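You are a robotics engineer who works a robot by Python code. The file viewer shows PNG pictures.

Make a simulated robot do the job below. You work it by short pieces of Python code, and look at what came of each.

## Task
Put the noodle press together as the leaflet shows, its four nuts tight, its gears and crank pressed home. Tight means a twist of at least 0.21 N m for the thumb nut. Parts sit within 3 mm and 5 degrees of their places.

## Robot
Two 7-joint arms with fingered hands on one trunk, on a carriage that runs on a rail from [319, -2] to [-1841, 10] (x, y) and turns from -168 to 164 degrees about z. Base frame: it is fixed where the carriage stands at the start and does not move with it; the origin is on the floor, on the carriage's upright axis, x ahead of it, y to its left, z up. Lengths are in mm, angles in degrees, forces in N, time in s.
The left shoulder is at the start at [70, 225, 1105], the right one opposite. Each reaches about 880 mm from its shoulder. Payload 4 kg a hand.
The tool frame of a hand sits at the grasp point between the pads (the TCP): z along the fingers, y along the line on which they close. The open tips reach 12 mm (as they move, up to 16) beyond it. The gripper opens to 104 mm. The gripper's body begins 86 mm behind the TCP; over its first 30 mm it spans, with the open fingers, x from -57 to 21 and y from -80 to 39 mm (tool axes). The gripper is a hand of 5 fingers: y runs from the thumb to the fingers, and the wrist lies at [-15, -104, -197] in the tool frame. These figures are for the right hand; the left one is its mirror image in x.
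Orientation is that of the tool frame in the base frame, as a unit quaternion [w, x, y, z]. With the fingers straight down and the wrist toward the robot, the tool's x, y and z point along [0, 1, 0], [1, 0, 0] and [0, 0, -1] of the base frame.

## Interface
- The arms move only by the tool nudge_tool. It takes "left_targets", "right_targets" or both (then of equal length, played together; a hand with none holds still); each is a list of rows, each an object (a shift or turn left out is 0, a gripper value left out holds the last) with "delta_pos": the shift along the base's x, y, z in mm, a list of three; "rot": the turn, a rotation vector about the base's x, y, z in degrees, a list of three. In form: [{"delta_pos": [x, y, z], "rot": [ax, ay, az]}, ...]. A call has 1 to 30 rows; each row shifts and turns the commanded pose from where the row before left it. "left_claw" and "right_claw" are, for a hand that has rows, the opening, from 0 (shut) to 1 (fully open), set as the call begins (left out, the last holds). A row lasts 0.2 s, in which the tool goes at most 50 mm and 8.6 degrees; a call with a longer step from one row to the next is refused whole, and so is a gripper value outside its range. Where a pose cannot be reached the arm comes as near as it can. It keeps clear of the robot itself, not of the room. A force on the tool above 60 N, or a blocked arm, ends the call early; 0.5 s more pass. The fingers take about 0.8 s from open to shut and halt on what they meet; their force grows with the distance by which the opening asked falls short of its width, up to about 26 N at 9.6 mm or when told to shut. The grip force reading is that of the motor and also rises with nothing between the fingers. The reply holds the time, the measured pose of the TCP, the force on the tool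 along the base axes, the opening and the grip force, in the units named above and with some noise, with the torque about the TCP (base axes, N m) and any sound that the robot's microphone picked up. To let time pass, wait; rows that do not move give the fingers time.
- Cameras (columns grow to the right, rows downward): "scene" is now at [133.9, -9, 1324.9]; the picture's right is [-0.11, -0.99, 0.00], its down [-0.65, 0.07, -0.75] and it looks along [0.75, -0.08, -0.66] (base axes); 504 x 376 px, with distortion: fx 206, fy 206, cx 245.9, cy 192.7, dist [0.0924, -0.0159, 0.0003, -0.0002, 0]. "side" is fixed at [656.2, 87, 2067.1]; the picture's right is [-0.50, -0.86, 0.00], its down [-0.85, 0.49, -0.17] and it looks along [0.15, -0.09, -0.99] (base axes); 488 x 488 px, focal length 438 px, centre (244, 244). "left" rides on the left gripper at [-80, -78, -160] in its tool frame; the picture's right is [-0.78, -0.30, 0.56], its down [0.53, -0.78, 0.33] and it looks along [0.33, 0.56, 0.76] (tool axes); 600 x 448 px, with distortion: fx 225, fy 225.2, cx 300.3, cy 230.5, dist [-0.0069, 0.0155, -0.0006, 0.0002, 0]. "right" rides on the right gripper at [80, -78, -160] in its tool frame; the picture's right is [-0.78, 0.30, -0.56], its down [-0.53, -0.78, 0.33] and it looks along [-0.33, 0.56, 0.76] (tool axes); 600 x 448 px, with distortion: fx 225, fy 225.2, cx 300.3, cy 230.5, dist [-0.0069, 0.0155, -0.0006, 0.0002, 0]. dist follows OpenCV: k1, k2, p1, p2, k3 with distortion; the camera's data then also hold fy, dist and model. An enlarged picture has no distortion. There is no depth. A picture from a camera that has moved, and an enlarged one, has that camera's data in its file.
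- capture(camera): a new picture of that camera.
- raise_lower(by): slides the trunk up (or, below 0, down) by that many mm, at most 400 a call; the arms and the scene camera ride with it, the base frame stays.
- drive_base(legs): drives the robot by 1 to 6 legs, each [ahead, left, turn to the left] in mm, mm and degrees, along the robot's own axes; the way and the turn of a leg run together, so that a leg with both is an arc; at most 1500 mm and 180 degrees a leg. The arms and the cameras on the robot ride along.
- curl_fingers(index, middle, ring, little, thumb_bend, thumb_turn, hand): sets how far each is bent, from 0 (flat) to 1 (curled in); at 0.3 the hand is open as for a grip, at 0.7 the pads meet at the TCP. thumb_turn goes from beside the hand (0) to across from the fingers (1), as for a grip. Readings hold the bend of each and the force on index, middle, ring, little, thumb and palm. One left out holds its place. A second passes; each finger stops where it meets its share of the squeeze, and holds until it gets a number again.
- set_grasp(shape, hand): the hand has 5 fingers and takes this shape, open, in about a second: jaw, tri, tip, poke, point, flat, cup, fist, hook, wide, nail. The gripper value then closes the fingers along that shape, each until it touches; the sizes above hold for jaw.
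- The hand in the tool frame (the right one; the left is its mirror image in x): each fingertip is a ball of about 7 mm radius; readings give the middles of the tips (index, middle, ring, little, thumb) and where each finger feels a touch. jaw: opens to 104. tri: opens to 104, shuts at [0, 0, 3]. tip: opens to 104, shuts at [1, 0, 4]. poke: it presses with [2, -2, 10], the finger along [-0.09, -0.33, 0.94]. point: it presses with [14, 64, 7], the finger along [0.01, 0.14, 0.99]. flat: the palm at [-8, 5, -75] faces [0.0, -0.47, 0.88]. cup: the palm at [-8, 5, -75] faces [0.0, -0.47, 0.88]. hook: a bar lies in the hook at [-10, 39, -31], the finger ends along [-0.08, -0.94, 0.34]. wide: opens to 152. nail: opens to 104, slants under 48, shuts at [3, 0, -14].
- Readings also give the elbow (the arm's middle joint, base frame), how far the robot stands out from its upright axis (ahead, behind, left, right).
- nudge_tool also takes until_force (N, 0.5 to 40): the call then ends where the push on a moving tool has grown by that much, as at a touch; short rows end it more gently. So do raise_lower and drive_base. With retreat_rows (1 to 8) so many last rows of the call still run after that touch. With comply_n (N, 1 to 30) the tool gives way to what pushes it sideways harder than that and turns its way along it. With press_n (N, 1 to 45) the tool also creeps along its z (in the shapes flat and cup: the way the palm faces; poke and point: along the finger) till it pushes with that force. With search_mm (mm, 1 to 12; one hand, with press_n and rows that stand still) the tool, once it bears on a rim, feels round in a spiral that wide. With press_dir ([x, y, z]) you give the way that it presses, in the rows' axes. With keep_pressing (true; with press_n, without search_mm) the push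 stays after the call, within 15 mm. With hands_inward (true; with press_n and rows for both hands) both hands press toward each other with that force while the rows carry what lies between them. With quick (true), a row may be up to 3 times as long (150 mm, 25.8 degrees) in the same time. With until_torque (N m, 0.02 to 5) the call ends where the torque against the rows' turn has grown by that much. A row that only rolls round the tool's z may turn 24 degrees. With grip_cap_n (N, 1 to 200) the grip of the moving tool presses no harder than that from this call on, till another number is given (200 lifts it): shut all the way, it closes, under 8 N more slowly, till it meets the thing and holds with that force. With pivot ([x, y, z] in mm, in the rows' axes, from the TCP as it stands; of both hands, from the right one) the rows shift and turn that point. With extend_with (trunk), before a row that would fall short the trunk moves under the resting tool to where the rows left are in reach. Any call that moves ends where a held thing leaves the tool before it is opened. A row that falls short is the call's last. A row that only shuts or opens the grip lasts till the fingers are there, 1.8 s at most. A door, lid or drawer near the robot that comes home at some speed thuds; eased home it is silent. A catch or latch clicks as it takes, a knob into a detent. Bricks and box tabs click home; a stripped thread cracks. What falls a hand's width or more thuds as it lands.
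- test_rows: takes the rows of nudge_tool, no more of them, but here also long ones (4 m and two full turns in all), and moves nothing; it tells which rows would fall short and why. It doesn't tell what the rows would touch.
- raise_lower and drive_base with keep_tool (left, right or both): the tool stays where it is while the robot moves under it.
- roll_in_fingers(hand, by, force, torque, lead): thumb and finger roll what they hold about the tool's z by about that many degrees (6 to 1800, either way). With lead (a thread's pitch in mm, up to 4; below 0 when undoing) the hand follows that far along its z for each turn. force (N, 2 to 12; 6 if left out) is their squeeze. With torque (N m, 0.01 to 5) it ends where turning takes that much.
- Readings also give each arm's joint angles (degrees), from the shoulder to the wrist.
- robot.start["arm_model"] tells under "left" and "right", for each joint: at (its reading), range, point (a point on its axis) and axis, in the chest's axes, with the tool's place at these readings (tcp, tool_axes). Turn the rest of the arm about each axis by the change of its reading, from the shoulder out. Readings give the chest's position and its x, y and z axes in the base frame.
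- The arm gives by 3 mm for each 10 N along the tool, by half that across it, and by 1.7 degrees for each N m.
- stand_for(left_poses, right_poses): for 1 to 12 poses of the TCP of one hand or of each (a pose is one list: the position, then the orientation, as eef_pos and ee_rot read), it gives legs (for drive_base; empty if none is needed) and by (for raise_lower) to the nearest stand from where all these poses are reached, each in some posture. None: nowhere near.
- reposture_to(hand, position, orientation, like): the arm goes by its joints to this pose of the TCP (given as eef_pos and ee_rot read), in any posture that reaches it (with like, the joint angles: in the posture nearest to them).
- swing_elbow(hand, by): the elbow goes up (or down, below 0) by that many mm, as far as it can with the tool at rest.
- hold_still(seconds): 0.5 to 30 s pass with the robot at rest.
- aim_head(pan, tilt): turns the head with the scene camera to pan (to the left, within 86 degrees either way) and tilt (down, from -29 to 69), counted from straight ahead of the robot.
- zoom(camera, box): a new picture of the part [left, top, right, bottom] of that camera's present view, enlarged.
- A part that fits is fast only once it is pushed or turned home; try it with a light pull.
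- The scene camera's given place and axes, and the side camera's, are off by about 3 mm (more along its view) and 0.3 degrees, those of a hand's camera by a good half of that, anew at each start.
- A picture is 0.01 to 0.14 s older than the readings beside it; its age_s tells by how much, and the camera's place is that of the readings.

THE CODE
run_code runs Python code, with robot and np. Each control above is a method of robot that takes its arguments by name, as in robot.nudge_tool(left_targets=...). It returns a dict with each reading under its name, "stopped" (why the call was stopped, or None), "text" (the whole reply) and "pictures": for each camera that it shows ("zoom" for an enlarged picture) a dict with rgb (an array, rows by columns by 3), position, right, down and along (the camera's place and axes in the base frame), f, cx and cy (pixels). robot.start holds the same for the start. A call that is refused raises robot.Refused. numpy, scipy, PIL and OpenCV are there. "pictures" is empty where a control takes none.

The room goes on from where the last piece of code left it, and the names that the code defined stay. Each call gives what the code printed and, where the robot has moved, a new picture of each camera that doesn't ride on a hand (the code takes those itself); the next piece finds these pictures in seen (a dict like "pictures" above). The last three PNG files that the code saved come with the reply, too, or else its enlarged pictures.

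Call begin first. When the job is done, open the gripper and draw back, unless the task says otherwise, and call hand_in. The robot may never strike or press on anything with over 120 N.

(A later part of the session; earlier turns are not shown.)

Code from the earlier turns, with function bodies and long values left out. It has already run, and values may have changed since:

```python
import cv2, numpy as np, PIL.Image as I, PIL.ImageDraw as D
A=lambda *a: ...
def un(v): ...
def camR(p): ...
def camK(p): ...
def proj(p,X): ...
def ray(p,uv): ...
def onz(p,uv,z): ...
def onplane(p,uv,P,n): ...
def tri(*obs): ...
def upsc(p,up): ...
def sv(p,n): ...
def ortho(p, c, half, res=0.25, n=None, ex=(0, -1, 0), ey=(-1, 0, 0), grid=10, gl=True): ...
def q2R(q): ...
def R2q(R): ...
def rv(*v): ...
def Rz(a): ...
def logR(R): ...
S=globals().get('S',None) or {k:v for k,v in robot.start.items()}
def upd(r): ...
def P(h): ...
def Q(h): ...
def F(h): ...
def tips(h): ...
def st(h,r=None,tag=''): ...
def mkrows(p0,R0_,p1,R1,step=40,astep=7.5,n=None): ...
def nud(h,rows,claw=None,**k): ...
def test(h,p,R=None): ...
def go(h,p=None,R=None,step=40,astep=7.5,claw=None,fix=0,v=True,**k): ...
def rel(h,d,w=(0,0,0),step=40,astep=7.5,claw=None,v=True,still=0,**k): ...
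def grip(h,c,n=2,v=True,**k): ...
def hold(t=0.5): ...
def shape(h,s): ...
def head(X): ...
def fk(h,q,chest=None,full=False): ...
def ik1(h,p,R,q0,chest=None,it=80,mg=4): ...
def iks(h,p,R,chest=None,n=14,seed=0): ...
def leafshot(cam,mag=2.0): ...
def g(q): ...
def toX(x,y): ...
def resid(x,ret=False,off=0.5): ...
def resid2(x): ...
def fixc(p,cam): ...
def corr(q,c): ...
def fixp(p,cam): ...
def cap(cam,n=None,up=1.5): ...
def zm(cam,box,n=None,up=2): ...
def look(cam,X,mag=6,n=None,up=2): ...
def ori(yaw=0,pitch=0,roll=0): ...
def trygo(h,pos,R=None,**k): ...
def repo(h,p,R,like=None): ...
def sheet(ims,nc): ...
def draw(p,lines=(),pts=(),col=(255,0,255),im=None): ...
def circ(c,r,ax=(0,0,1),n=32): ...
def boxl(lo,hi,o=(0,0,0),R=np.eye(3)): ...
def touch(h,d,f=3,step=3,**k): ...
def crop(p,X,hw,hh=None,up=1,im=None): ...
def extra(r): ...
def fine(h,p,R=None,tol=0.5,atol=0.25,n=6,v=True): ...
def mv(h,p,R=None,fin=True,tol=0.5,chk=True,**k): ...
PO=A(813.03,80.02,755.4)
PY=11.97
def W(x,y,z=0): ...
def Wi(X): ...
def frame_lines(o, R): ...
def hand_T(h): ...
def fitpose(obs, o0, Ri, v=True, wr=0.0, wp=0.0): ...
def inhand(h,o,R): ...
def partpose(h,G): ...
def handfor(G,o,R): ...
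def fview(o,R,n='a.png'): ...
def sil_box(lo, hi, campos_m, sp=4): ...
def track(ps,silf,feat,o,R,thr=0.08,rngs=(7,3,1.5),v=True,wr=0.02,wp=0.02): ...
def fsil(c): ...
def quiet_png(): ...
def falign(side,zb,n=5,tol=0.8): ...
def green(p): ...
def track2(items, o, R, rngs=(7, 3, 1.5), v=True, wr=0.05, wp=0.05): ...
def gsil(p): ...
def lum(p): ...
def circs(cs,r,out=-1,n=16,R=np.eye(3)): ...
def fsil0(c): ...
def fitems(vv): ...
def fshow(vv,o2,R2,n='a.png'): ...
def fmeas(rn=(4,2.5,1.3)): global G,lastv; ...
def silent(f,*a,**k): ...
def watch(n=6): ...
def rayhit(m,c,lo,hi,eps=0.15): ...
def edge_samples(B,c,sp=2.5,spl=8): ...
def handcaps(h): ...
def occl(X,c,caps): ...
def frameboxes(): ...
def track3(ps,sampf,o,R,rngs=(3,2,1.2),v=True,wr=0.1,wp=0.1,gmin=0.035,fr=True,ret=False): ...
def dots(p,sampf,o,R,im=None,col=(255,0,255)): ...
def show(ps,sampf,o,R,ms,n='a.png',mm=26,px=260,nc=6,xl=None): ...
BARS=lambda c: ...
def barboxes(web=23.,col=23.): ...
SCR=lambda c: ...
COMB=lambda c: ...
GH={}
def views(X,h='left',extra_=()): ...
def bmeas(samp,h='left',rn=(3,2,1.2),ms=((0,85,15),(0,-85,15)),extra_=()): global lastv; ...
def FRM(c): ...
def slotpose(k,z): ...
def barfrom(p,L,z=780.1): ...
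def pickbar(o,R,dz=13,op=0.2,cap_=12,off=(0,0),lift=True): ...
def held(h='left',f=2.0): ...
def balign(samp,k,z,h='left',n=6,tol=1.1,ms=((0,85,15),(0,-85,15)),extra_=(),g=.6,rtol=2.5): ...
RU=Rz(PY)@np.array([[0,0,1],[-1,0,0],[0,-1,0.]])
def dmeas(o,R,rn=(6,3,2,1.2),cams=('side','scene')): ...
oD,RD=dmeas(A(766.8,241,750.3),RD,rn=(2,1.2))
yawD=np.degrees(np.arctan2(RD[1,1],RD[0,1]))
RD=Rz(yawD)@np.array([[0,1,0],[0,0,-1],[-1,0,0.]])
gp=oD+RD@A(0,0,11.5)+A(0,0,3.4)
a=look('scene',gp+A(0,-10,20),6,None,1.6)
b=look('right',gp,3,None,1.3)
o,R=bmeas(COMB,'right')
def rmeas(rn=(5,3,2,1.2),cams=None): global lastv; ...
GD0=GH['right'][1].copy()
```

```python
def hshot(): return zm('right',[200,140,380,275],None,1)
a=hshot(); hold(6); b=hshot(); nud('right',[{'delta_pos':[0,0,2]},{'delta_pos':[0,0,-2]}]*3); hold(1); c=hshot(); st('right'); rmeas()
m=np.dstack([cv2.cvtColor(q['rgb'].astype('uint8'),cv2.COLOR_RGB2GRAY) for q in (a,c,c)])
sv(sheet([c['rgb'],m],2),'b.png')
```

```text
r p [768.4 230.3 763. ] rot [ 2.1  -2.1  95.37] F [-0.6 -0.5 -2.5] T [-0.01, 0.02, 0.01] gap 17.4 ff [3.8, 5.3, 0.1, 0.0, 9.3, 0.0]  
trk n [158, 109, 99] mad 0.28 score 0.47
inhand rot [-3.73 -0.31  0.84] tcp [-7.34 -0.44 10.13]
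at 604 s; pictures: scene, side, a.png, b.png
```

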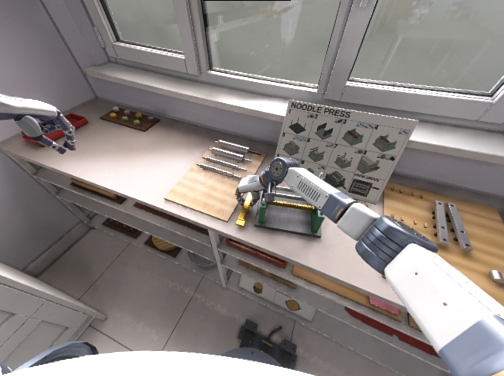

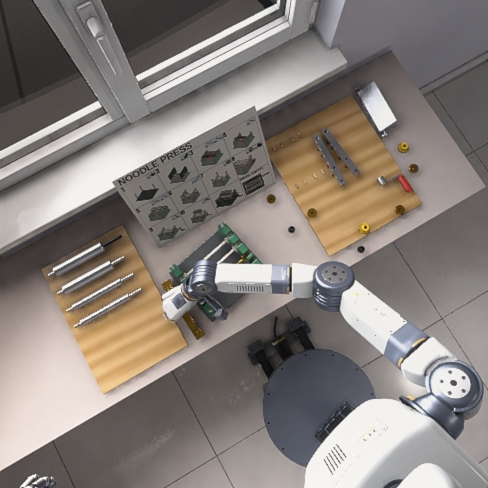

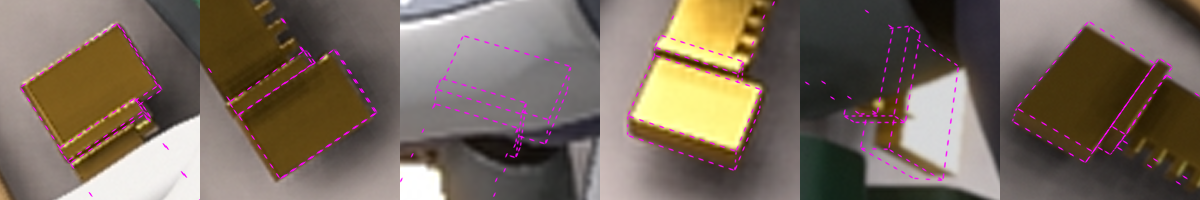

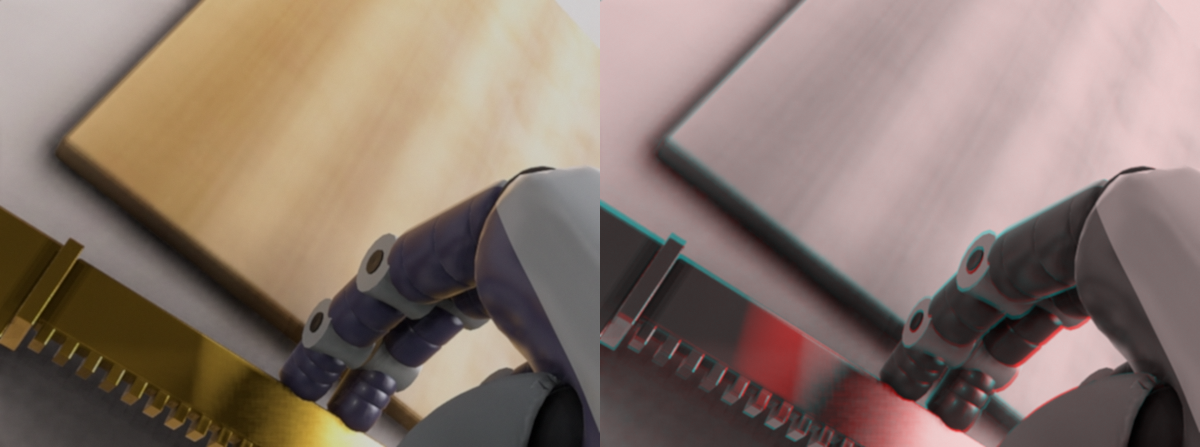

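```python
r=touch('right',(0,0,-8),2,2); grip('right',0.30,3); rel('right',(0,0,4),step=2); hold()
GH['right']=inhand('right',oD,RD); oD,RD2=rmeas((3,2,1.2)); yawD=np.degrees(np.arctan2(RD2[1,1],RD2[0,1])); print(oD,yawD)
def rollpath(p0,R0_,n=14,p1=(755,290,865)):
    # keeps the comb's long axis level
    ax=Rz(yawD)@A(1,0,0); L=[]
    for i in range(n+1):
        t=i/n; s=np.clip((t-.12)/.88,0,1); s=s*s*(3-2*s)*.4+s*.6
        p=A(p0)+(A(p1)-A(p0))*A(t,t**1.2,min(1,t*1.9)**.9)
        L.append((p,Rz((90+PY-yawD)*s**1.3)@rv(ax*-90*s)@R0_))
    return L
def torows(L): return [{'delta_pos':(b[0]-a[0]).tolist(),'rot':logR(b[1]@a[1].T).tolist()} for a,b in zip(L[:-1],L[1:])]
L=rollpath(P('right'),Q('right'),24); rows=torows(L); print(max(np.linalg.norm(r['rot']) for r in rows), logR(L[-1][1]@RU.T))
print(robot.test_rows(right_targets=rows)['text'][:600])
q=A(S['right_joint angles'])
for p,R in L[::3]:
    q,ok=ik1('right',p,R,q); print(ok,p,'wrist',p+R@A(-15,-104,-197),'cam',p+R@A(80,-78,-160),q.round())
```

```text
touch r p [768.2 228.8 755. ] rot [ 2.1  -2.1  95.37] F [ 1.1 -0.3 -2.2] T [0.01, 0.02, 0.02] gap 17.4 ff [4.1, 5.1, 0.0, 0.1, 9.3, 0.0]  
grip r p [768.2 228.9 755.4] rot [ 2.1  -2.1  95.25] F ('mean', [0.12, -0.28, -0.77]) T [0.01, -0.02, -0.02] gap 28.8 ff [0.0, 0.0, 0.0, 0.0, 0.0, 0.1]  
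rel r p [768.8 230.1 760.2] rot [ 2.1  -2.1  95.25] F [0.  0.9 0.2] T [-0.02, 0.0, 0.01] gap 28.8 ff [0.0, 0.1, 0.0, 0.0, 0.1, 0.1]  
trk n [168, 125, 126] mad 0.27 score 0.55
inhand rot [-3.47  0.16 -0.9 ] tcp [-10.44   0.27  10.08]
[767.55 240.29 750.06] 5.853946709822422
7.833385028955777 [0.02 2.69 0.13]
right hand would fall short: row 12, 13, 14, 15 (row 12: the arm would meet the robot's body; short by 4.0 mm and 4.0 degrees; another posture of the arm reaches the last pose; with extend_with the robot looks for a place from which the rows are in reach)
right fingertips at the last pose, as now bent (base frame): [[758.0, 283.0, 841.0], [754.0, 300.0, 841.0], [694.0, 303.0, 874.0], [685.0, 313.0, 875.0], [757.0, 291.0, 887.0]]
True [768.9 229.8 760. ] wrist [793.81 118.68 952.05] cam [696.74 137.52 916.08] [ 57.   6. -67.  54.  81. -55. -48.]
True [767.16 234.76 788.79] wrist [792.08 124.71 981.45] cam [695.01 143.25 945.33] [ 59.   6. -67.  57.  81. -57. -44.]
True [765.42 241.21 813.73] wrist [ 794.01  167.78 1022.63] cam [696.92 170.44 982.2 ] [ 66.   0. -71.  51.  80. -66. -44.]
True [763.69 248.35 837.39] wrist [ 787.14  226.38 1058.34] cam [ 694.83  202.15 1014.05] [ 73. -10. -76.  38.  79. -76. -53.]
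False [761.95 256.   860.26] wrist [ 756.04  286.32 1081.39] cam [ 679.87  230.16 1035.42] [ 80. -19. -90.  30.  84. -81. -63.]
False [760.21 264.05 865.  ] wrist [ 699.15  324.88 1070.96] cam [ 652.91  241.52 1026.44] [ 75. -19. -82.  40.  58. -89. -69.]
False [758.48 272.43 865.  ] wrist [ 634.67  326.54 1042.75] cam [ 626.84  229.62 1002.56] [ 73. -19. -90.  51.  47. -89. -76.]
True [756.74 281.09 865.  ] wrist [ 586.66  298.09 1008.65] cam [615.34 202.83 974.39] [  73.  -16. -100.   62.   37.  -85.  -77.]
True [755. 290. 865.] wrist [564.34 263.32 978.08] cam [619.15 178.2  949.44] [  74.  -11. -107.   72.   27.  -79.  -76.]
at 608 s; pictures: scene, side, a.png
```

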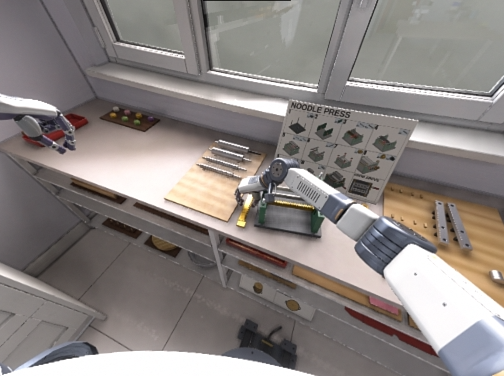

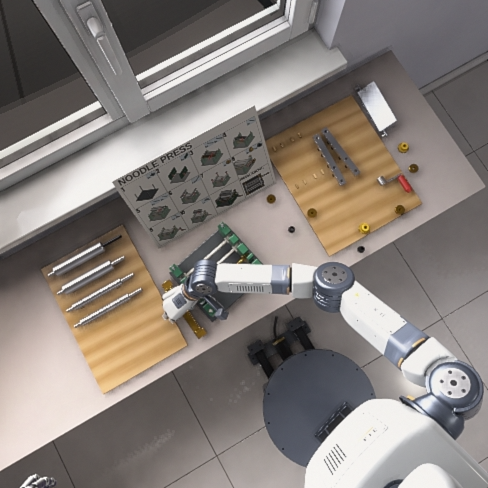

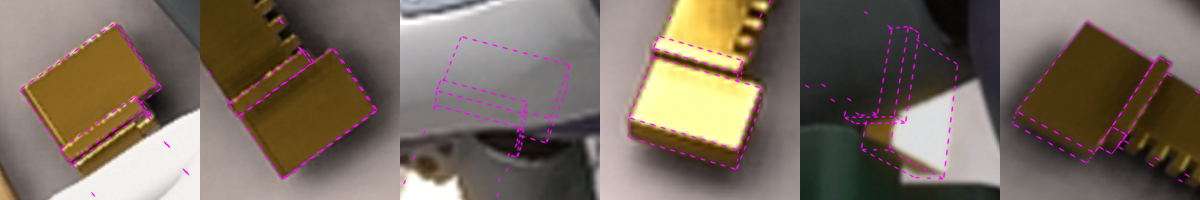

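```python
def rollpath(p0,R0_,n=20,p1=(755,290,865),ky=1.0,kr=1.0,kp=1.2):
    ax=Rz(yawD)@A(1,0,0); L=[]
    for i in range(n+1):
        t=i/n; s=np.clip((t-.12)/.88,0,1)
        p=A(p0)+(A(p1)-A(p0))*A(t,t**kp,min(1,t*2.2)**.9)
        L.append((p,Rz((90+PY-yawD)*s**ky)@rv(ax*-90*s**kr)@R0_))
    return L
def clear(p,R):
    pts=p+A([(x,y,4) for x in np.linspace(-99,99,23) for y in(-18,12)])@R.T; w=(pts-PO)@Rz(PY); best=pts[:,2].min()-751
    for lo,hi in [((-89.5,80,0),(89.5,100,94)),((-82,85,0),(-73,95,124)),((73,85,0),(82,95,124))]:
        best=min(best,np.linalg.norm(np.maximum(np.maximum(A(lo)-w,w-A(hi)),0),axis=1).min())
    return best
for p1,ky,kr in [((750,250,905),1,1),((750,220,915),1,1),((750,250,905),.85,1.15),((745,200,920),.9,1.1)]:
    L=rollpath(P('right'),Q('right'),22,p1,ky,kr); rows=torows(L); print(p1,ky,max(np.linalg.norm(r['rot']) for r in rows),[round(clear(*l)) for l in L[::2]])
    print('  ',robot.test_rows(right_targets=rows)['text'].split('\n')[0][:200])
```

```text
(750, 250, 905) 1 6.8003983416050655 [4, 28, 41, 29, 24, 33, 26, 15, 12, 19, 35, 42]
   every row is in reach
(750, 220, 915) 1 6.8003983416050655 [4, 26, 37, 24, 19, 38, 27, 23, 23, 29, 39, 50]
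   every row is in reach
(750, 250, 905) 0.85 7.574510783731679 [4, 28, 36, 22, 15, 30, 21, 13, 13, 23, 37, 42]
   every row is in reach
(745, 200, 920) 0.9 7.183227323582149 [4, 25, 32, 19, 16, 37, 30, 28, 29, 33, 39, 45]
   every row is in reach
at 608 s; pictures: scene, side
```

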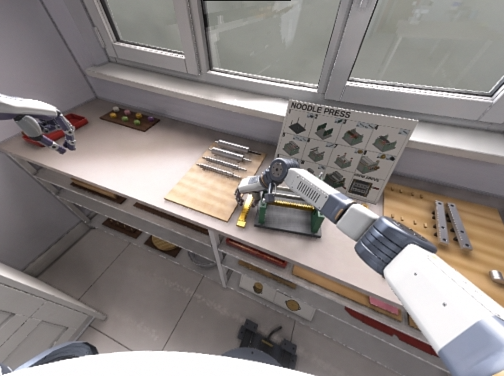

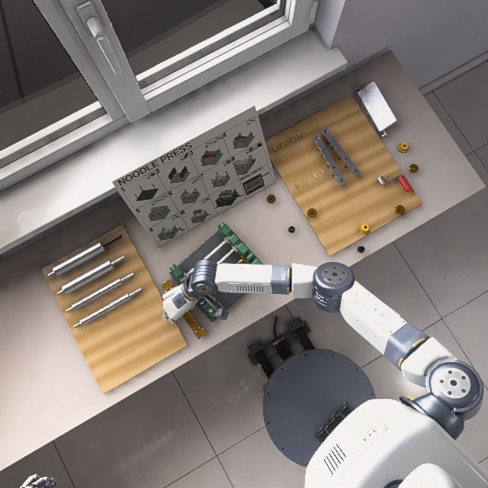

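```python
RD=Rz(yawD)@np.array([[0,1,0],[0,0,-1],[-1,0,0.]]); oD[2]=750.3
def gripD():
    gp=oD+RD@A(0,0,11.3); gp[2]=757; Rg=ori(90+yawD,2.0)
    fine('right',gp,Rg,tol=.5)
    r=touch('right',(0,0,-8),2.5,1); print(tips('right')[[0,1,4]])
    fine('right',A(gp[0],gp[1],751.9),Rg,tol=.5,n=3)
    grip('right',0.17,5,grip_cap_n=4); grip('right',0.12,3,grip_cap_n=8); print(tips('right')[[0,1,4]],S['right_fingertips'])
    GH['right']=inhand('right',oD,RD); rmeas((3,2,1.2))
gripD()
rel('right',(0,0,8),step=4,still=2); rmeas((3,2,1.2))
for i in range(2): hold(2.5); st('right'); rmeas((3,2,1.2))
r=touch('right',(0,0,-9),2,2)
```

```text
fine 5 err [-1.3  -0.25  0.5 ]/0.27 r p [767.4 228.8 757.5] rot [ 1.37 -1.55 95.84] F [-0.6  0.1 -0.7] T [-0.03, -0.01, -0.02] gap 28.8 ff [0.0, 0.0, 0.1, 0.0, 0.1, 0.1]  
touch r p [768.1 228.7 752.5] rot [ 1.46 -1.46 95.95] F [0.2 0.  0.2] T [-0.03, -0.04, 0.0] gap 29.5 ff [0.0, 0.0, 0.0, 0.0, 0.3, 0.1] STOP stopped in row 7 (right hand): the force on the tool changed by as much as was asked; the commanded pose now lies on the row's line, as far along as the tool got 
[[758.18 250.6  749.31]
 [775.06 252.65 749.85]
 [770.22 204.59 749.02]]
fine 2 err [0.2  0.25 1.7 ]/0.12 r p [768.9 229.3 753.6] rot [ 1.64 -1.64 95.83] F [ 0.5 -1.1  5.3] T [-0.18, 0.0, 0.0] gap 29.5 ff [0.1, 0.0, 0.0, 0.1, 5.7, 0.0]  
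grip r p [769.  229.1 753.3] rot [ 1.64 -1.64 95.72] F ('mean', [0.45, -1.42, 5.39]) T [-0.19, 0.02, -0.03] gap 20.2 ff [1.7, 1.8, 0.1, 0.1, 10.0, 0.0]  
grip r p [768.7 229.2 753.3] rot [ 1.64 -1.64 95.83] F ('mean', [0.47, -1.19, 4.9]) T [-0.19, 0.01, 0.02] gap 18.3 ff [3.7, 3.5, 0.0, 0.0, 12.1, 0.0]  
[[758.95 245.01 750.18]
 [776.22 246.19 749.69]
 [770.61 210.61 749.93]] [[8.1, 16.6, 3.7], [-9.2, 16.0, 4.2], [-25.3, -4.9, -65.2], [-38.0, -5.5, -69.9], [0.0, -18.8, 2.7]]
trk n [175, 115, 116] mad 0.26 score 0.56
inhand rot [-1.73  0.78 -0.32] tcp [-5.62 -0.26 10.44]
rel r p [769.3 229.1 757.9] rot [ 1.73 -1.55 95.83] F ('mean', [-0.48, 0.11, -2.29]) T [-0.01, 0.01, 0.02] gap 17.2 ff [3.9, 3.7, 0.1, 0.0, 7.6, 0.0]  
trk n [175, 111, 107] mad 0.27 score 0.55
inhand rot [-1.97  0.16 -0.04] tcp [-6.5  -0.16 10.42]
 r p [769.4 229.2 758. ] rot [ 2.01 -1.64 95.72] F [-0.1 -0.1 -3.1] T [0.03, 0.0, -0.01] gap 17.2 ff [4.0, 3.7, 0.0, 0.0, 7.6, 0.0]  
trk n [169, 116, 113] mad 0.28 score 0.52
inhand rot [-1.41 -0.01 -0.22] tcp [-6.64 -0.19 10.66]
 r p [769.4 229.2 758. ] rot [ 2.01 -1.64 95.72] F [ 0.2 -0.4 -2.4] T [0.02, -0.03, 0.05] gap 17.2 ff [4.0, 3.5, 0.0, 0.1, 7.7, 0.2]  
trk n [172, 112, 113] mad 0.30 score 0.53
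inhand rot [-1.42  0.1  -0.58] tcp [-6.63 -0.17 10.52]
touch r p [768.2 230.2 753.1] rot [ 1.83 -1.64 95.83] F [-0.3  0.5  0.1] T [-0.03, 0.01, 0.01] gap 17.2 ff [4.4, 3.6, 0.0, 0.0, 8.3, 0.1] STOP stopped in row 5 (right hand): the force on the tool changed by as much as was asked; the commanded pose now lies on the row's line, as far along as the tool got
at 625 s; pictures: scene, side, a.png
```

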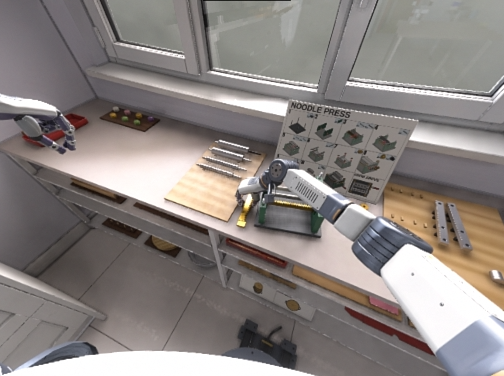

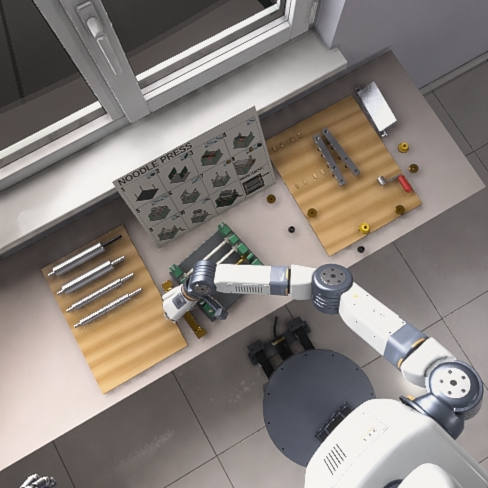

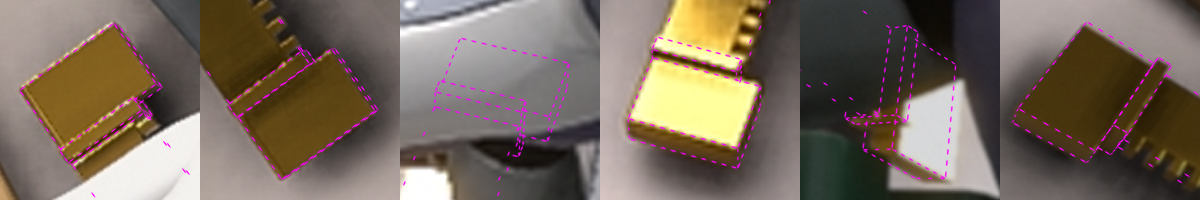

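```python
r=hold(); print([l for l in r['text'].split('\n') if l.startswith('right')]); quiet_png()
```

```text
['right_eef_pos: [768.2, 230.2, 753.1]', 'right_ee_rot: [-0.002, -0.051, 0.999, 0.019]', 'right_wrist_force: [0.5, 1.5, -0.6]', 'right_mean force: [-0.59, -0.37, 0.69]', 'right_torque: [-0.01, 0.0, 0.01]', 'right_finger_gap: 17.2', 'right_grasp_force: 7.9', 'right_shape: tri', 'right_bend: [0.63, 0.63, 1.0, 1.0, 0.63, 1.0]', 'right_finger forces: [4.5, 3.7, 0.0, 0.0, 8.1, 0.1]', 'right_fingertips: [[8.0, 15.7, 4.0], [-9.2, 16.0, 4.2], [-25.3, -4.9, -65.2], [-36.6, -5.7, -72.2], [0.9, -18.7, 2.7]]', 'right_touch: [[8.6, 11.2, 4.2], [-8.6, 10.8, 3.7], -, -, [0.3, -13.2, 3.9]]', 'right_joint angles: [56.9, 4.5, -66.7, 51.5, 81.3, -55.0, -49.7]', 'right_elbow: [608.5, -136.3, 992.2]']
at 626 s; pictures: scene, side, z.png
```

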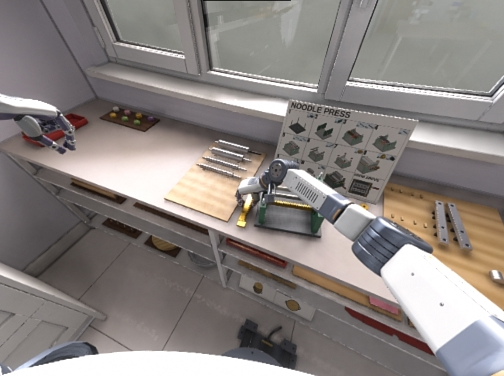

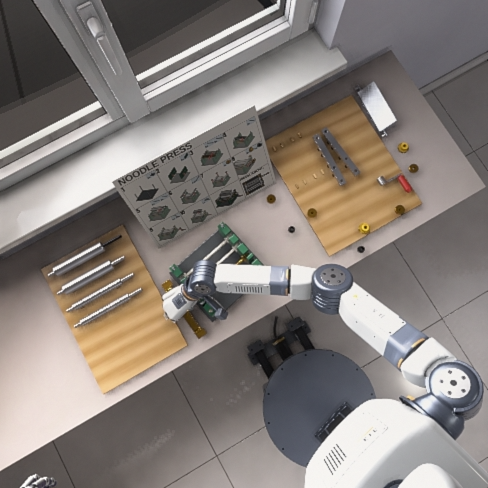

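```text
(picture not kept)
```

```python
L=rollpath(P('right'),Q('right'),22,(758,225,918),1,1); rows=torows(L); print([round(clear(*l)) for l in L[::2]])
t=robot.test_rows(right_targets=rows)['text']; print(t.split('\n')[0]); assert t.startswith('every')
r=nud('right',rows); st('right',r); print(r.get('right_touch'),S['right_fingertips'],S['right_joint angles'])
head(P('right')); o,R=rmeas((7,4,2,1.2)); print(Wi(o),logR(Rz(-PY)@R))
```

```text
[-3, 28, 37, 24, 20, 40, 30, 27, 28, 35, 47, 56]
every row is in reach
 r p [756.7 224.9 916.7] rot [ 118.67   12.4  -123.17] F [-0.1  0.5 -3. ] T [0.0, -0.01, -0.02] gap 17.2 ff [5.3, 4.1, 0.1, 0.0, 7.1, 0.1]  
[[7.4, 10.4, 3.4], [-9.8, 11.8, 4.3], None, None, [0.0, -12.5, 2.7]] [[8.0, 15.7, 4.0], [-8.1, 16.4, 3.8], [-25.3, -4.9, -65.2], [-36.6, -5.7, -72.2], [-0.6, -18.9, 2.7]] [76.5, 1.2, -100.9, 92.0, 25.3, -88.1, -78.2]
trk n [150, 140, 126] mad 0.50 score 0.27
inhand rot [ 3.5  -0.2  -1.51] tcp [-5.97 -1.14 11.48]
[-17.72 154.05 150.82] [-1.23 -4.7   0.3 ]
at 632 s; pictures: scene, side, a.png
```

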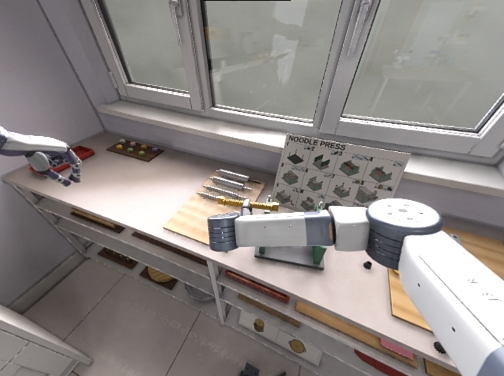

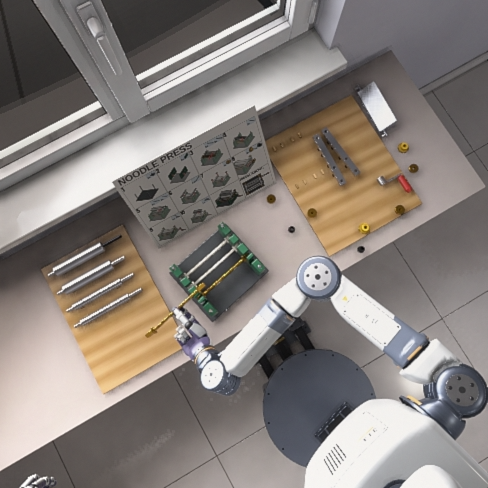

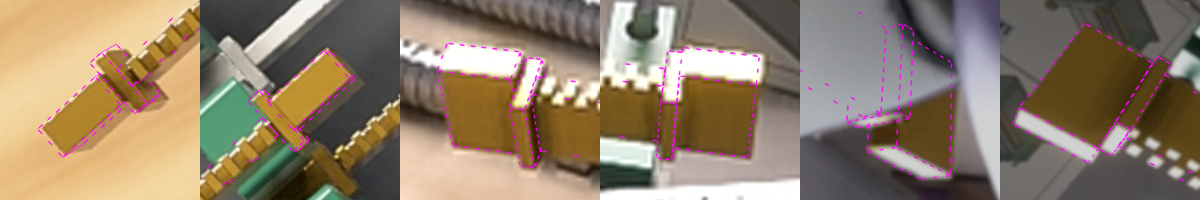

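```python
rel('right',(0,0,32),step=8); 
hp,hR=handfor(GH['right'],*slotpose(0,182)); mv('right',hp,Q('right'),step=15,fin=False); held('right')
hp,hR=handfor(GH['right'],*slotpose(0,135)); mv('right',hp,Q('right'),step=10,fin=False); held('right'); print(S['right_touch'],S['right_joint angles'])
mv('left',(730,380,900),ori(-80),fin=False); head(P('right')); hold()
o,R=rmeas((4,2,1.2),1); print(Wi(o),logR(Rz(-PY)@R))
```

```text
rel r p [757.1 223.6 949.7] rot [ 118.55   12.63 -123.04] F [ 0.2 -0.9 -2.5] T [-0.01, 0.02, -0.03] gap 17.2 ff [5.2, 4.2, 0.0, 0.0, 7.0, 0.1]  
go err 1.3/0.2 r p [758.8  68.7 948.6] rot [ 118.73   12.52 -122.99] F [-1.4  0.4 -2.3] T [-0.03, -0.01, 0.0] gap 19.7 ff [5.6, 3.6, 0.1, 0.1, 6.9, 0.1]  
go err 0.9/0.0 r p [759.7  67.  902.4] rot [ 118.73   12.52 -122.99] F [-0.2 -0.1 -2.5] T [0.04, -0.02, -0.02] gap 19.7 ff [5.5, 3.6, 0.0, 0.0, 6.8, 0.0]  
[[7.9, 11.2, 4.1], [-8.8, 10.8, 4.1], None, None, [0.3, -12.9, 3.4]] [75.4, 26.9, -105.2, 117.2, 17.5, -87.4, -75.6]
go err 3.3/0.3 l p [728.9 379.4 903.1] rot [ -0.18   0.18 -80.24] F [-0.1  0.5 -0.4] T [-0.02, -0.02, 0.03] gap 2.4 ff [0.0, 0.1, 0.0, 0.1, 0.1, 0.0]  
trk n [147, 224, 110, 165] mad 0.27 score 0.53
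inhand rot [-1.47  1.39 -1.58] tcp [-4.55 -0.85 11.78]
[-50.27  -1.33 135.39] [-1.33  0.2  -1.36]
at 642 s; pictures: scene, side, a.png
```

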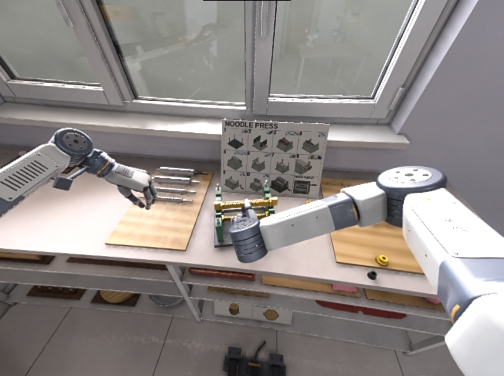

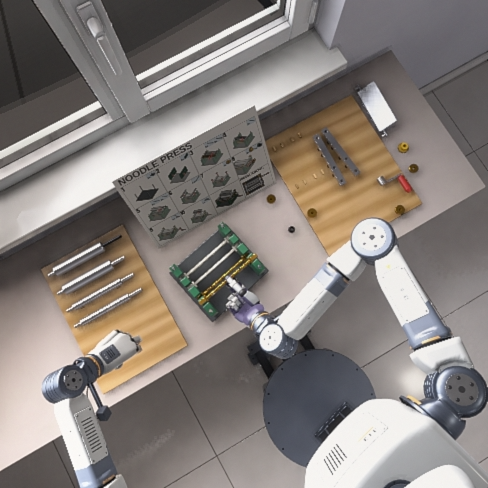

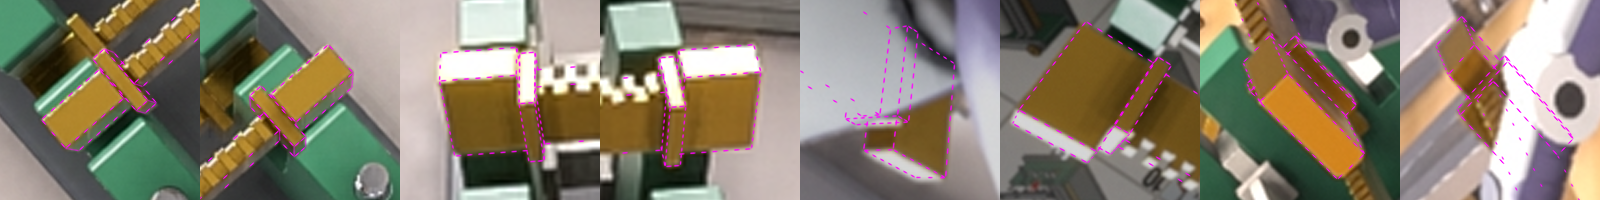

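```python
print(test('right',handfor(GH['right'],*slotpose(0,40))[0]).split('\n')[0])
ok=balign(COMB,0,99,'right',extra_=[('left',2.5)],n=8,tol=1.0)
if ok:
    r=touch('right',(0,0,-16),3,2); bmeas(COMB,'right',extra_=[('left',2.5)]); print(r.get('right_touch'))
```

```text
every row is in reach
trk n [149, 206, 110, 144] mad 0.30 score 0.53
 t 642.1 rot [-1.39  0.24 -1.38] L [-48.33  87.64 133.45] R [-52.62 -90.26 137.77] tcp [-4.35 -0.87 11.56]
trk n [151, 211, 92, 167] mad 0.28 score 0.46
 t 644.8 rot [ 0.46  0.36 -1.45] L [-47.27  88.98 100.15] R [-51.77 -88.95  98.75] tcp [-3.87 -0.7  11.34]
trk n [147, 218, 108, 166] mad 0.27 score 0.54
 t 646.6 rot [-0.1   0.23 -0.65] L [-47.24  89.41  99.18] R [-49.26 -88.58  99.48] tcp [-5.22 -0.74  9.95]
trk n [91, 156, 100, 97] mad 0.43 score 0.25
 t 648.7 rot [-0.15  4.4   0.35] L [-50.32  89.33 100.11] R [-49.22 -88.66 100.54] tcp [-5.11 -0.43  9.61]
trk n [107, 202, 106, 126] mad 0.32 score 0.37
 t 650.8 rot [0.25 0.68 0.77] L [-48.75  89.27  98.27] R [-46.36 -88.72  97.49] tcp [-5.55 -0.6  10.06]
trk n [144, 220, 100, 180] mad 0.27 score 0.48
 t 652.5 rot [ 0.25 -3.    1.72] L [-50.9   89.03  99.51] R [-45.53 -88.88  98.88] tcp [-5.31 -0.49 10.2 ]
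trk n [150, 223, 108, 180] mad 0.36 score 0.40
 t 654.4 rot [-0.82 -2.84 -0.4 ] L [-48.2   88.98  96.94] R [-49.49 -89.    99.45] tcp [-4.96 -0.74 10.66]
trk n [149, 219, 110, 180] mad 0.29 score 0.53
 t 656.3 rot [ 0.15  0.78 -0.62] L [-48.42  89.28  99.24] R [-50.36 -88.71  98.78] tcp [-3.61 -0.66 10.95]
trk n [152, 219, 101, 163] mad 0.28 score 0.54
 t 658.2 rot [-0.1   0.46 -0.72] L [-48.1   89.16  99.1 ] R [-50.33 -88.83  99.43] tcp [-4.37 -1.28 11.4 ]
touch r p [761.2  67.9 850. ] rot [ 119.73   13.79 -123.02] F [ 0.2  1.  -2.6] T [-0.01, 0.02, -0.04] gap 18.5 ff [5.3, 4.0, 0.1, 0.0, 7.0, 0.0]  
trk n [148, 201, 77, 168] mad 0.34 score 0.43
 t 660.1 rot [ 0.26  0.31 -0.34] L [-48.44  88.55  84.71] R [-49.49 -89.45  83.89] tcp [-4.31 -0.64 10.28]
[[9.6, 11.0, 4.6], [-8.2, 12.5, 4.7], None, None, [-0.4, -12.1, 2.9]]
at 660 s; pictures: scene, side, a.png
```

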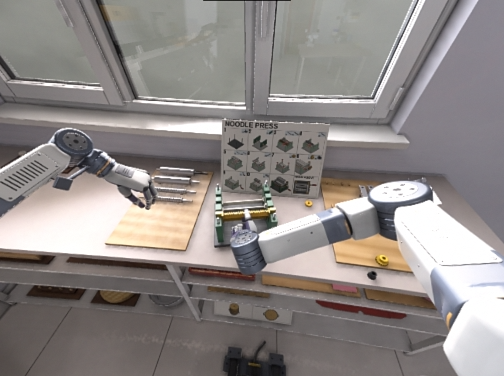

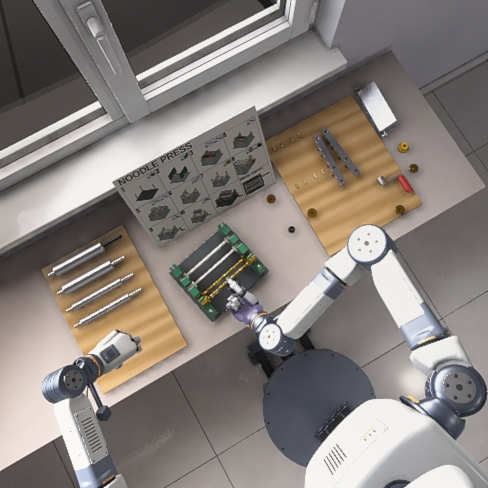

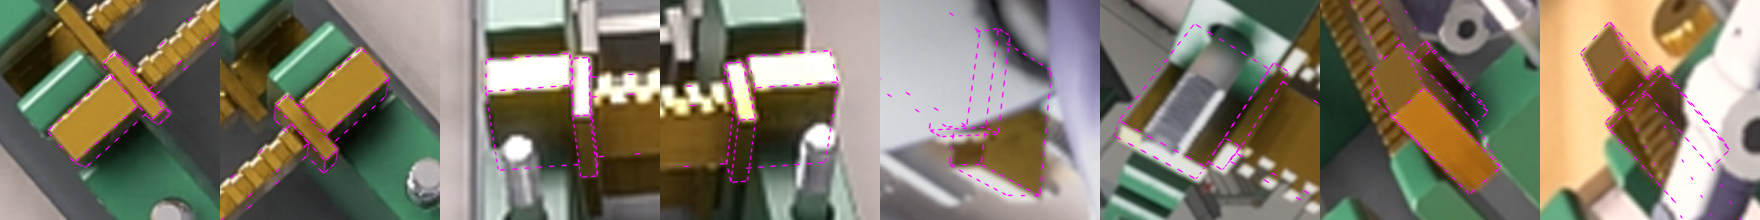

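```python
r=touch('right',(0,0,-46),3.5,2); print(Wi(P('right')),r.get('right_touch')); o,R=bmeas(COMB,'right',extra_=[('left',2.5)])
if Wi(o)[2]<48:
    grip('right',0.27,3); print(S['right_finger forces'])
    r=rel('right',Rz(PY)@A(-22,0,0),step=2.5,until_force=4); print(S['right_finger forces'])
```

```text
touch r p [760.8  69.  807.5] rot [ 119.65   13.92 -123.07] F [ 0.7 -0.2 -2.5] T [-0.02, -0.05, 0.0] gap 19.5 ff [4.9, 4.4, 0.0, 0.0, 6.6, 0.0] STOP stopped in row 23 (right hand): the force on the tool changed by as much as was asked; the commanded pose now lies on the row's line, as far along as the tool got 
[-53.38   0.05  52.1 ] [[9.2, 11.5, 4.1], [-8.1, 11.3, 4.1], None, None, [0.0, -13.4, 3.4]]
trk n [130, 162, 78, 129] mad 0.34 score 0.42
 t 665.3 rot [ 0.99 -0.61 -0.28] L [-48.05  89.55  43.2 ] R [-48.9  -88.42  40.1 ] tcp [-4.79 -0.35 10.51]
grip r p [760.5  69.6 810.8] rot [ 119.9    13.92 -122.95] F ('mean', [0.84, 0.02, 2.03]) T [-0.04, 0.21, 0.0] gap 27.6 ff [0.2, 9.4, 0.0, 0.1, 0.0, 0.1]  
[0.2, 9.4, 0.0, 0.1, 0.0, 0.1]
rel r p [738.9  65.  806.3] rot [ 119.58   14.05 -123.24] F [-0.3 -0.1  0.5] T [0.03, 0.02, 0.05] gap 28.3 ff [0.0, 0.8, 0.0, 0.0, 0.0, 0.1]  
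[0.0, 0.8, 0.0, 0.0, 0.0, 0.1]
at 669 s; pictures: scene, side, a.png
```

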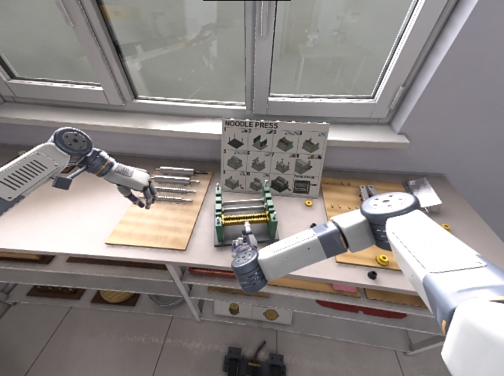

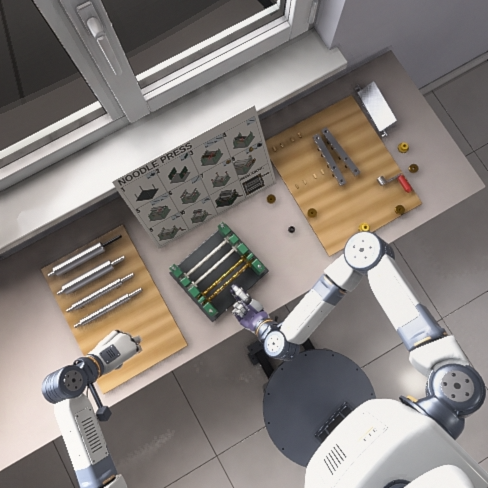

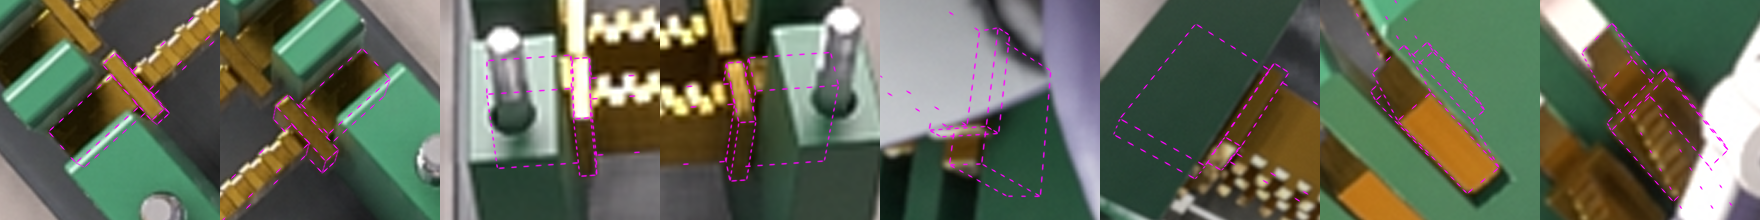

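```python
rel('right',Rz(PY)@A(-15,0,4),step=4); rel('right',Rz(PY)@A(-40,0,10),step=10); rel('right',(0,0,150),step=25)
print(test('right',(720,-300,1000),ori(60)).split('\n')[0])
mv('right',(720,-300,1000),ori(60),fin=False); print(S['right_joint angles'])
hold(); head(W(0,0,60))
X=W(0,0,55); vv=[look('side',X,5,None,1),look('scene',X,3.3,None,1),look('left',W(0,90,55),3,None,1)]
for k in range(4):
    o,R=track3(vv,COMB if k<2 else SCR,*slotpose(k,39.5),rngs=(2,1.2),v=False); print(k,Wi(o),logR(Rz(-PY)@R))
ortho(vv[2],W(0,99.8,55),(95,50),.2,'a.png',ex=Rz(PY)@A(1,0,0),ey=(0,0,-1),gl=False)
```

```text
rel r p [724.4  61.4 811.2] rot [ 119.71   14.03 -123.01] F [-0.4  0.5  0.1] T [0.0, 0.03, 0.01] gap 27.9 ff [0.0, 0.0, 0.0, 0.1, 0.1, 0.0]  
rel r p [684.2  49.8 821.3] rot [ 119.71   14.03 -123.01] F [ 0.   0.6 -0.6] T [0.01, 0.04, 0.03] gap 27.9 ff [0.0, 0.0, 0.0, 0.1, 0.0, 0.0]  
rel r p [684.5  52.3 971.1] rot [ 119.64   14.16 -123.06] F [ 0.6  0.2 -0.7] T [0.01, 0.02, 0.04] gap 27.9 ff [0.0, 0.0, 0.1, 0.0, 0.1, 0.0]  
every row is in reach
go err 2.4/0.3 r p [ 721.3 -299.8  998. ] rot [ 0.08 -0.25 60.2 ] F [0. 0. 0.] T [-0.01, -0.01, -0.02] gap 27.9 ff [0.0, 0.0, 0.0, 0.0, 0.0, 0.0]  
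[56.6, 98.3, -56.4, 111.1, 116.3, -57.8, -38.0]
0 [-47.97   0.12  39.56] [ 0.08 -0.65 -0.23]
1 [-27.04   0.98  39.38] [-0.17 -0.13 -0.48]
2 [13.24  0.44 39.09] [-0.1   0.1  -0.32]
3 [47.88  0.91 39.13] [-0.04  0.43 -0.33]
at 680 s; pictures: scene, side, a.png
```

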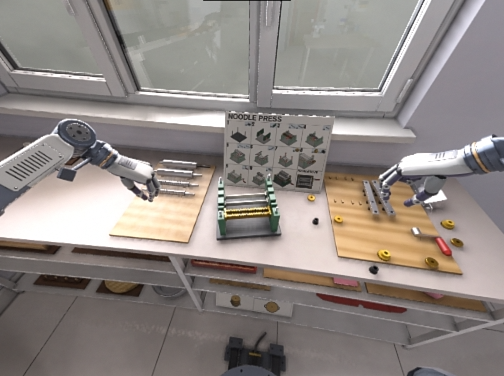

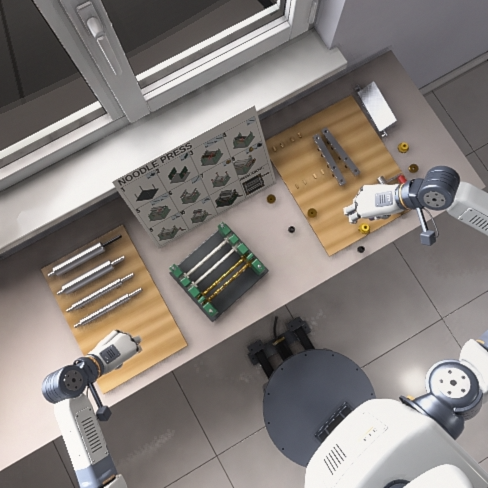

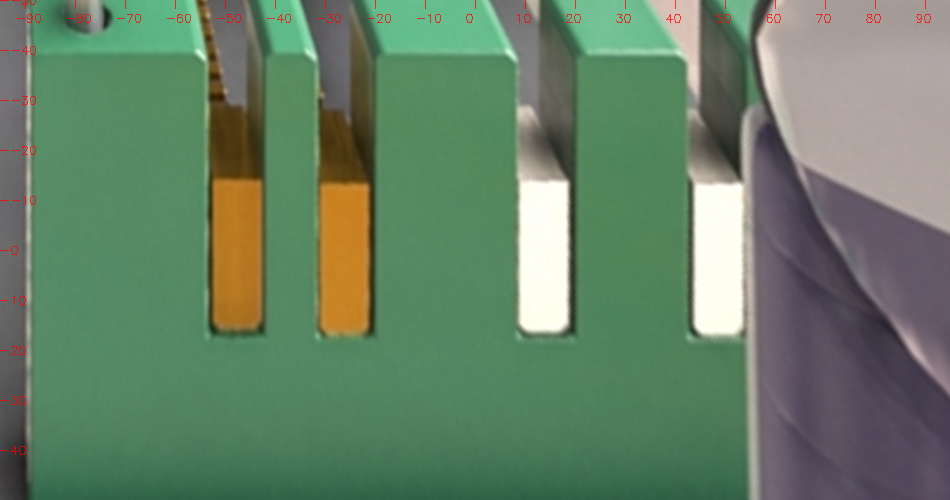

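```python
mv('left',(700,480,1000),ori(-20),fin=False)
r=upd(robot.drive_base(legs=[[0,0,-14.5],[108,0,0],[0,0,-6]])); r=upd(robot.raise_lower(by=-70)); print(S['robot x, y, heading'],S['chest position'],P('left'),P('right'))
mv('left',(800,560,950),ori(-10),fin=False); head((980,400,770)); hold()
r_sd=look('side',(980,405,765),4.2,None,2); r_sc=look('scene',(980,405,765),4,None,2); r_l=look('left',(980,405,765),2.2,'c.png',1.8)
ortho(r_sd,(980,405,765),(135,115),.22,'a.png',gl=False); sv(r_sc,'b.png')
```

```text
go err 1.7/0.5 l p [701.6 480.1 999.4] rot [ -0.08  -0.41 -20.2 ] F [ 0.1 -0.1 -0.5] T [0.0, 0.01, 0.03] gap 2.4 ff [0.0, 0.1, 0.0, 0.0, 0.1, 0.1]  
[310.6, -1.6, -5.9] [309.9, -1.5, 1105.0] [944.  275.8 929.5] [ 690.9 -462.7  928.8]
go err 4.7/0.3 l p [801.8 563.2 952.9] rot [ -0.16  -0.16 -10.14] F [0.  1.  0.2] T [-0.02, 0.03, 0.03] gap 2.4 ff [0.0, 0.0, 0.0, 0.0, 0.0, 0.0]
at 691 s; pictures: scene, side, c.png, a.png, b.png
```

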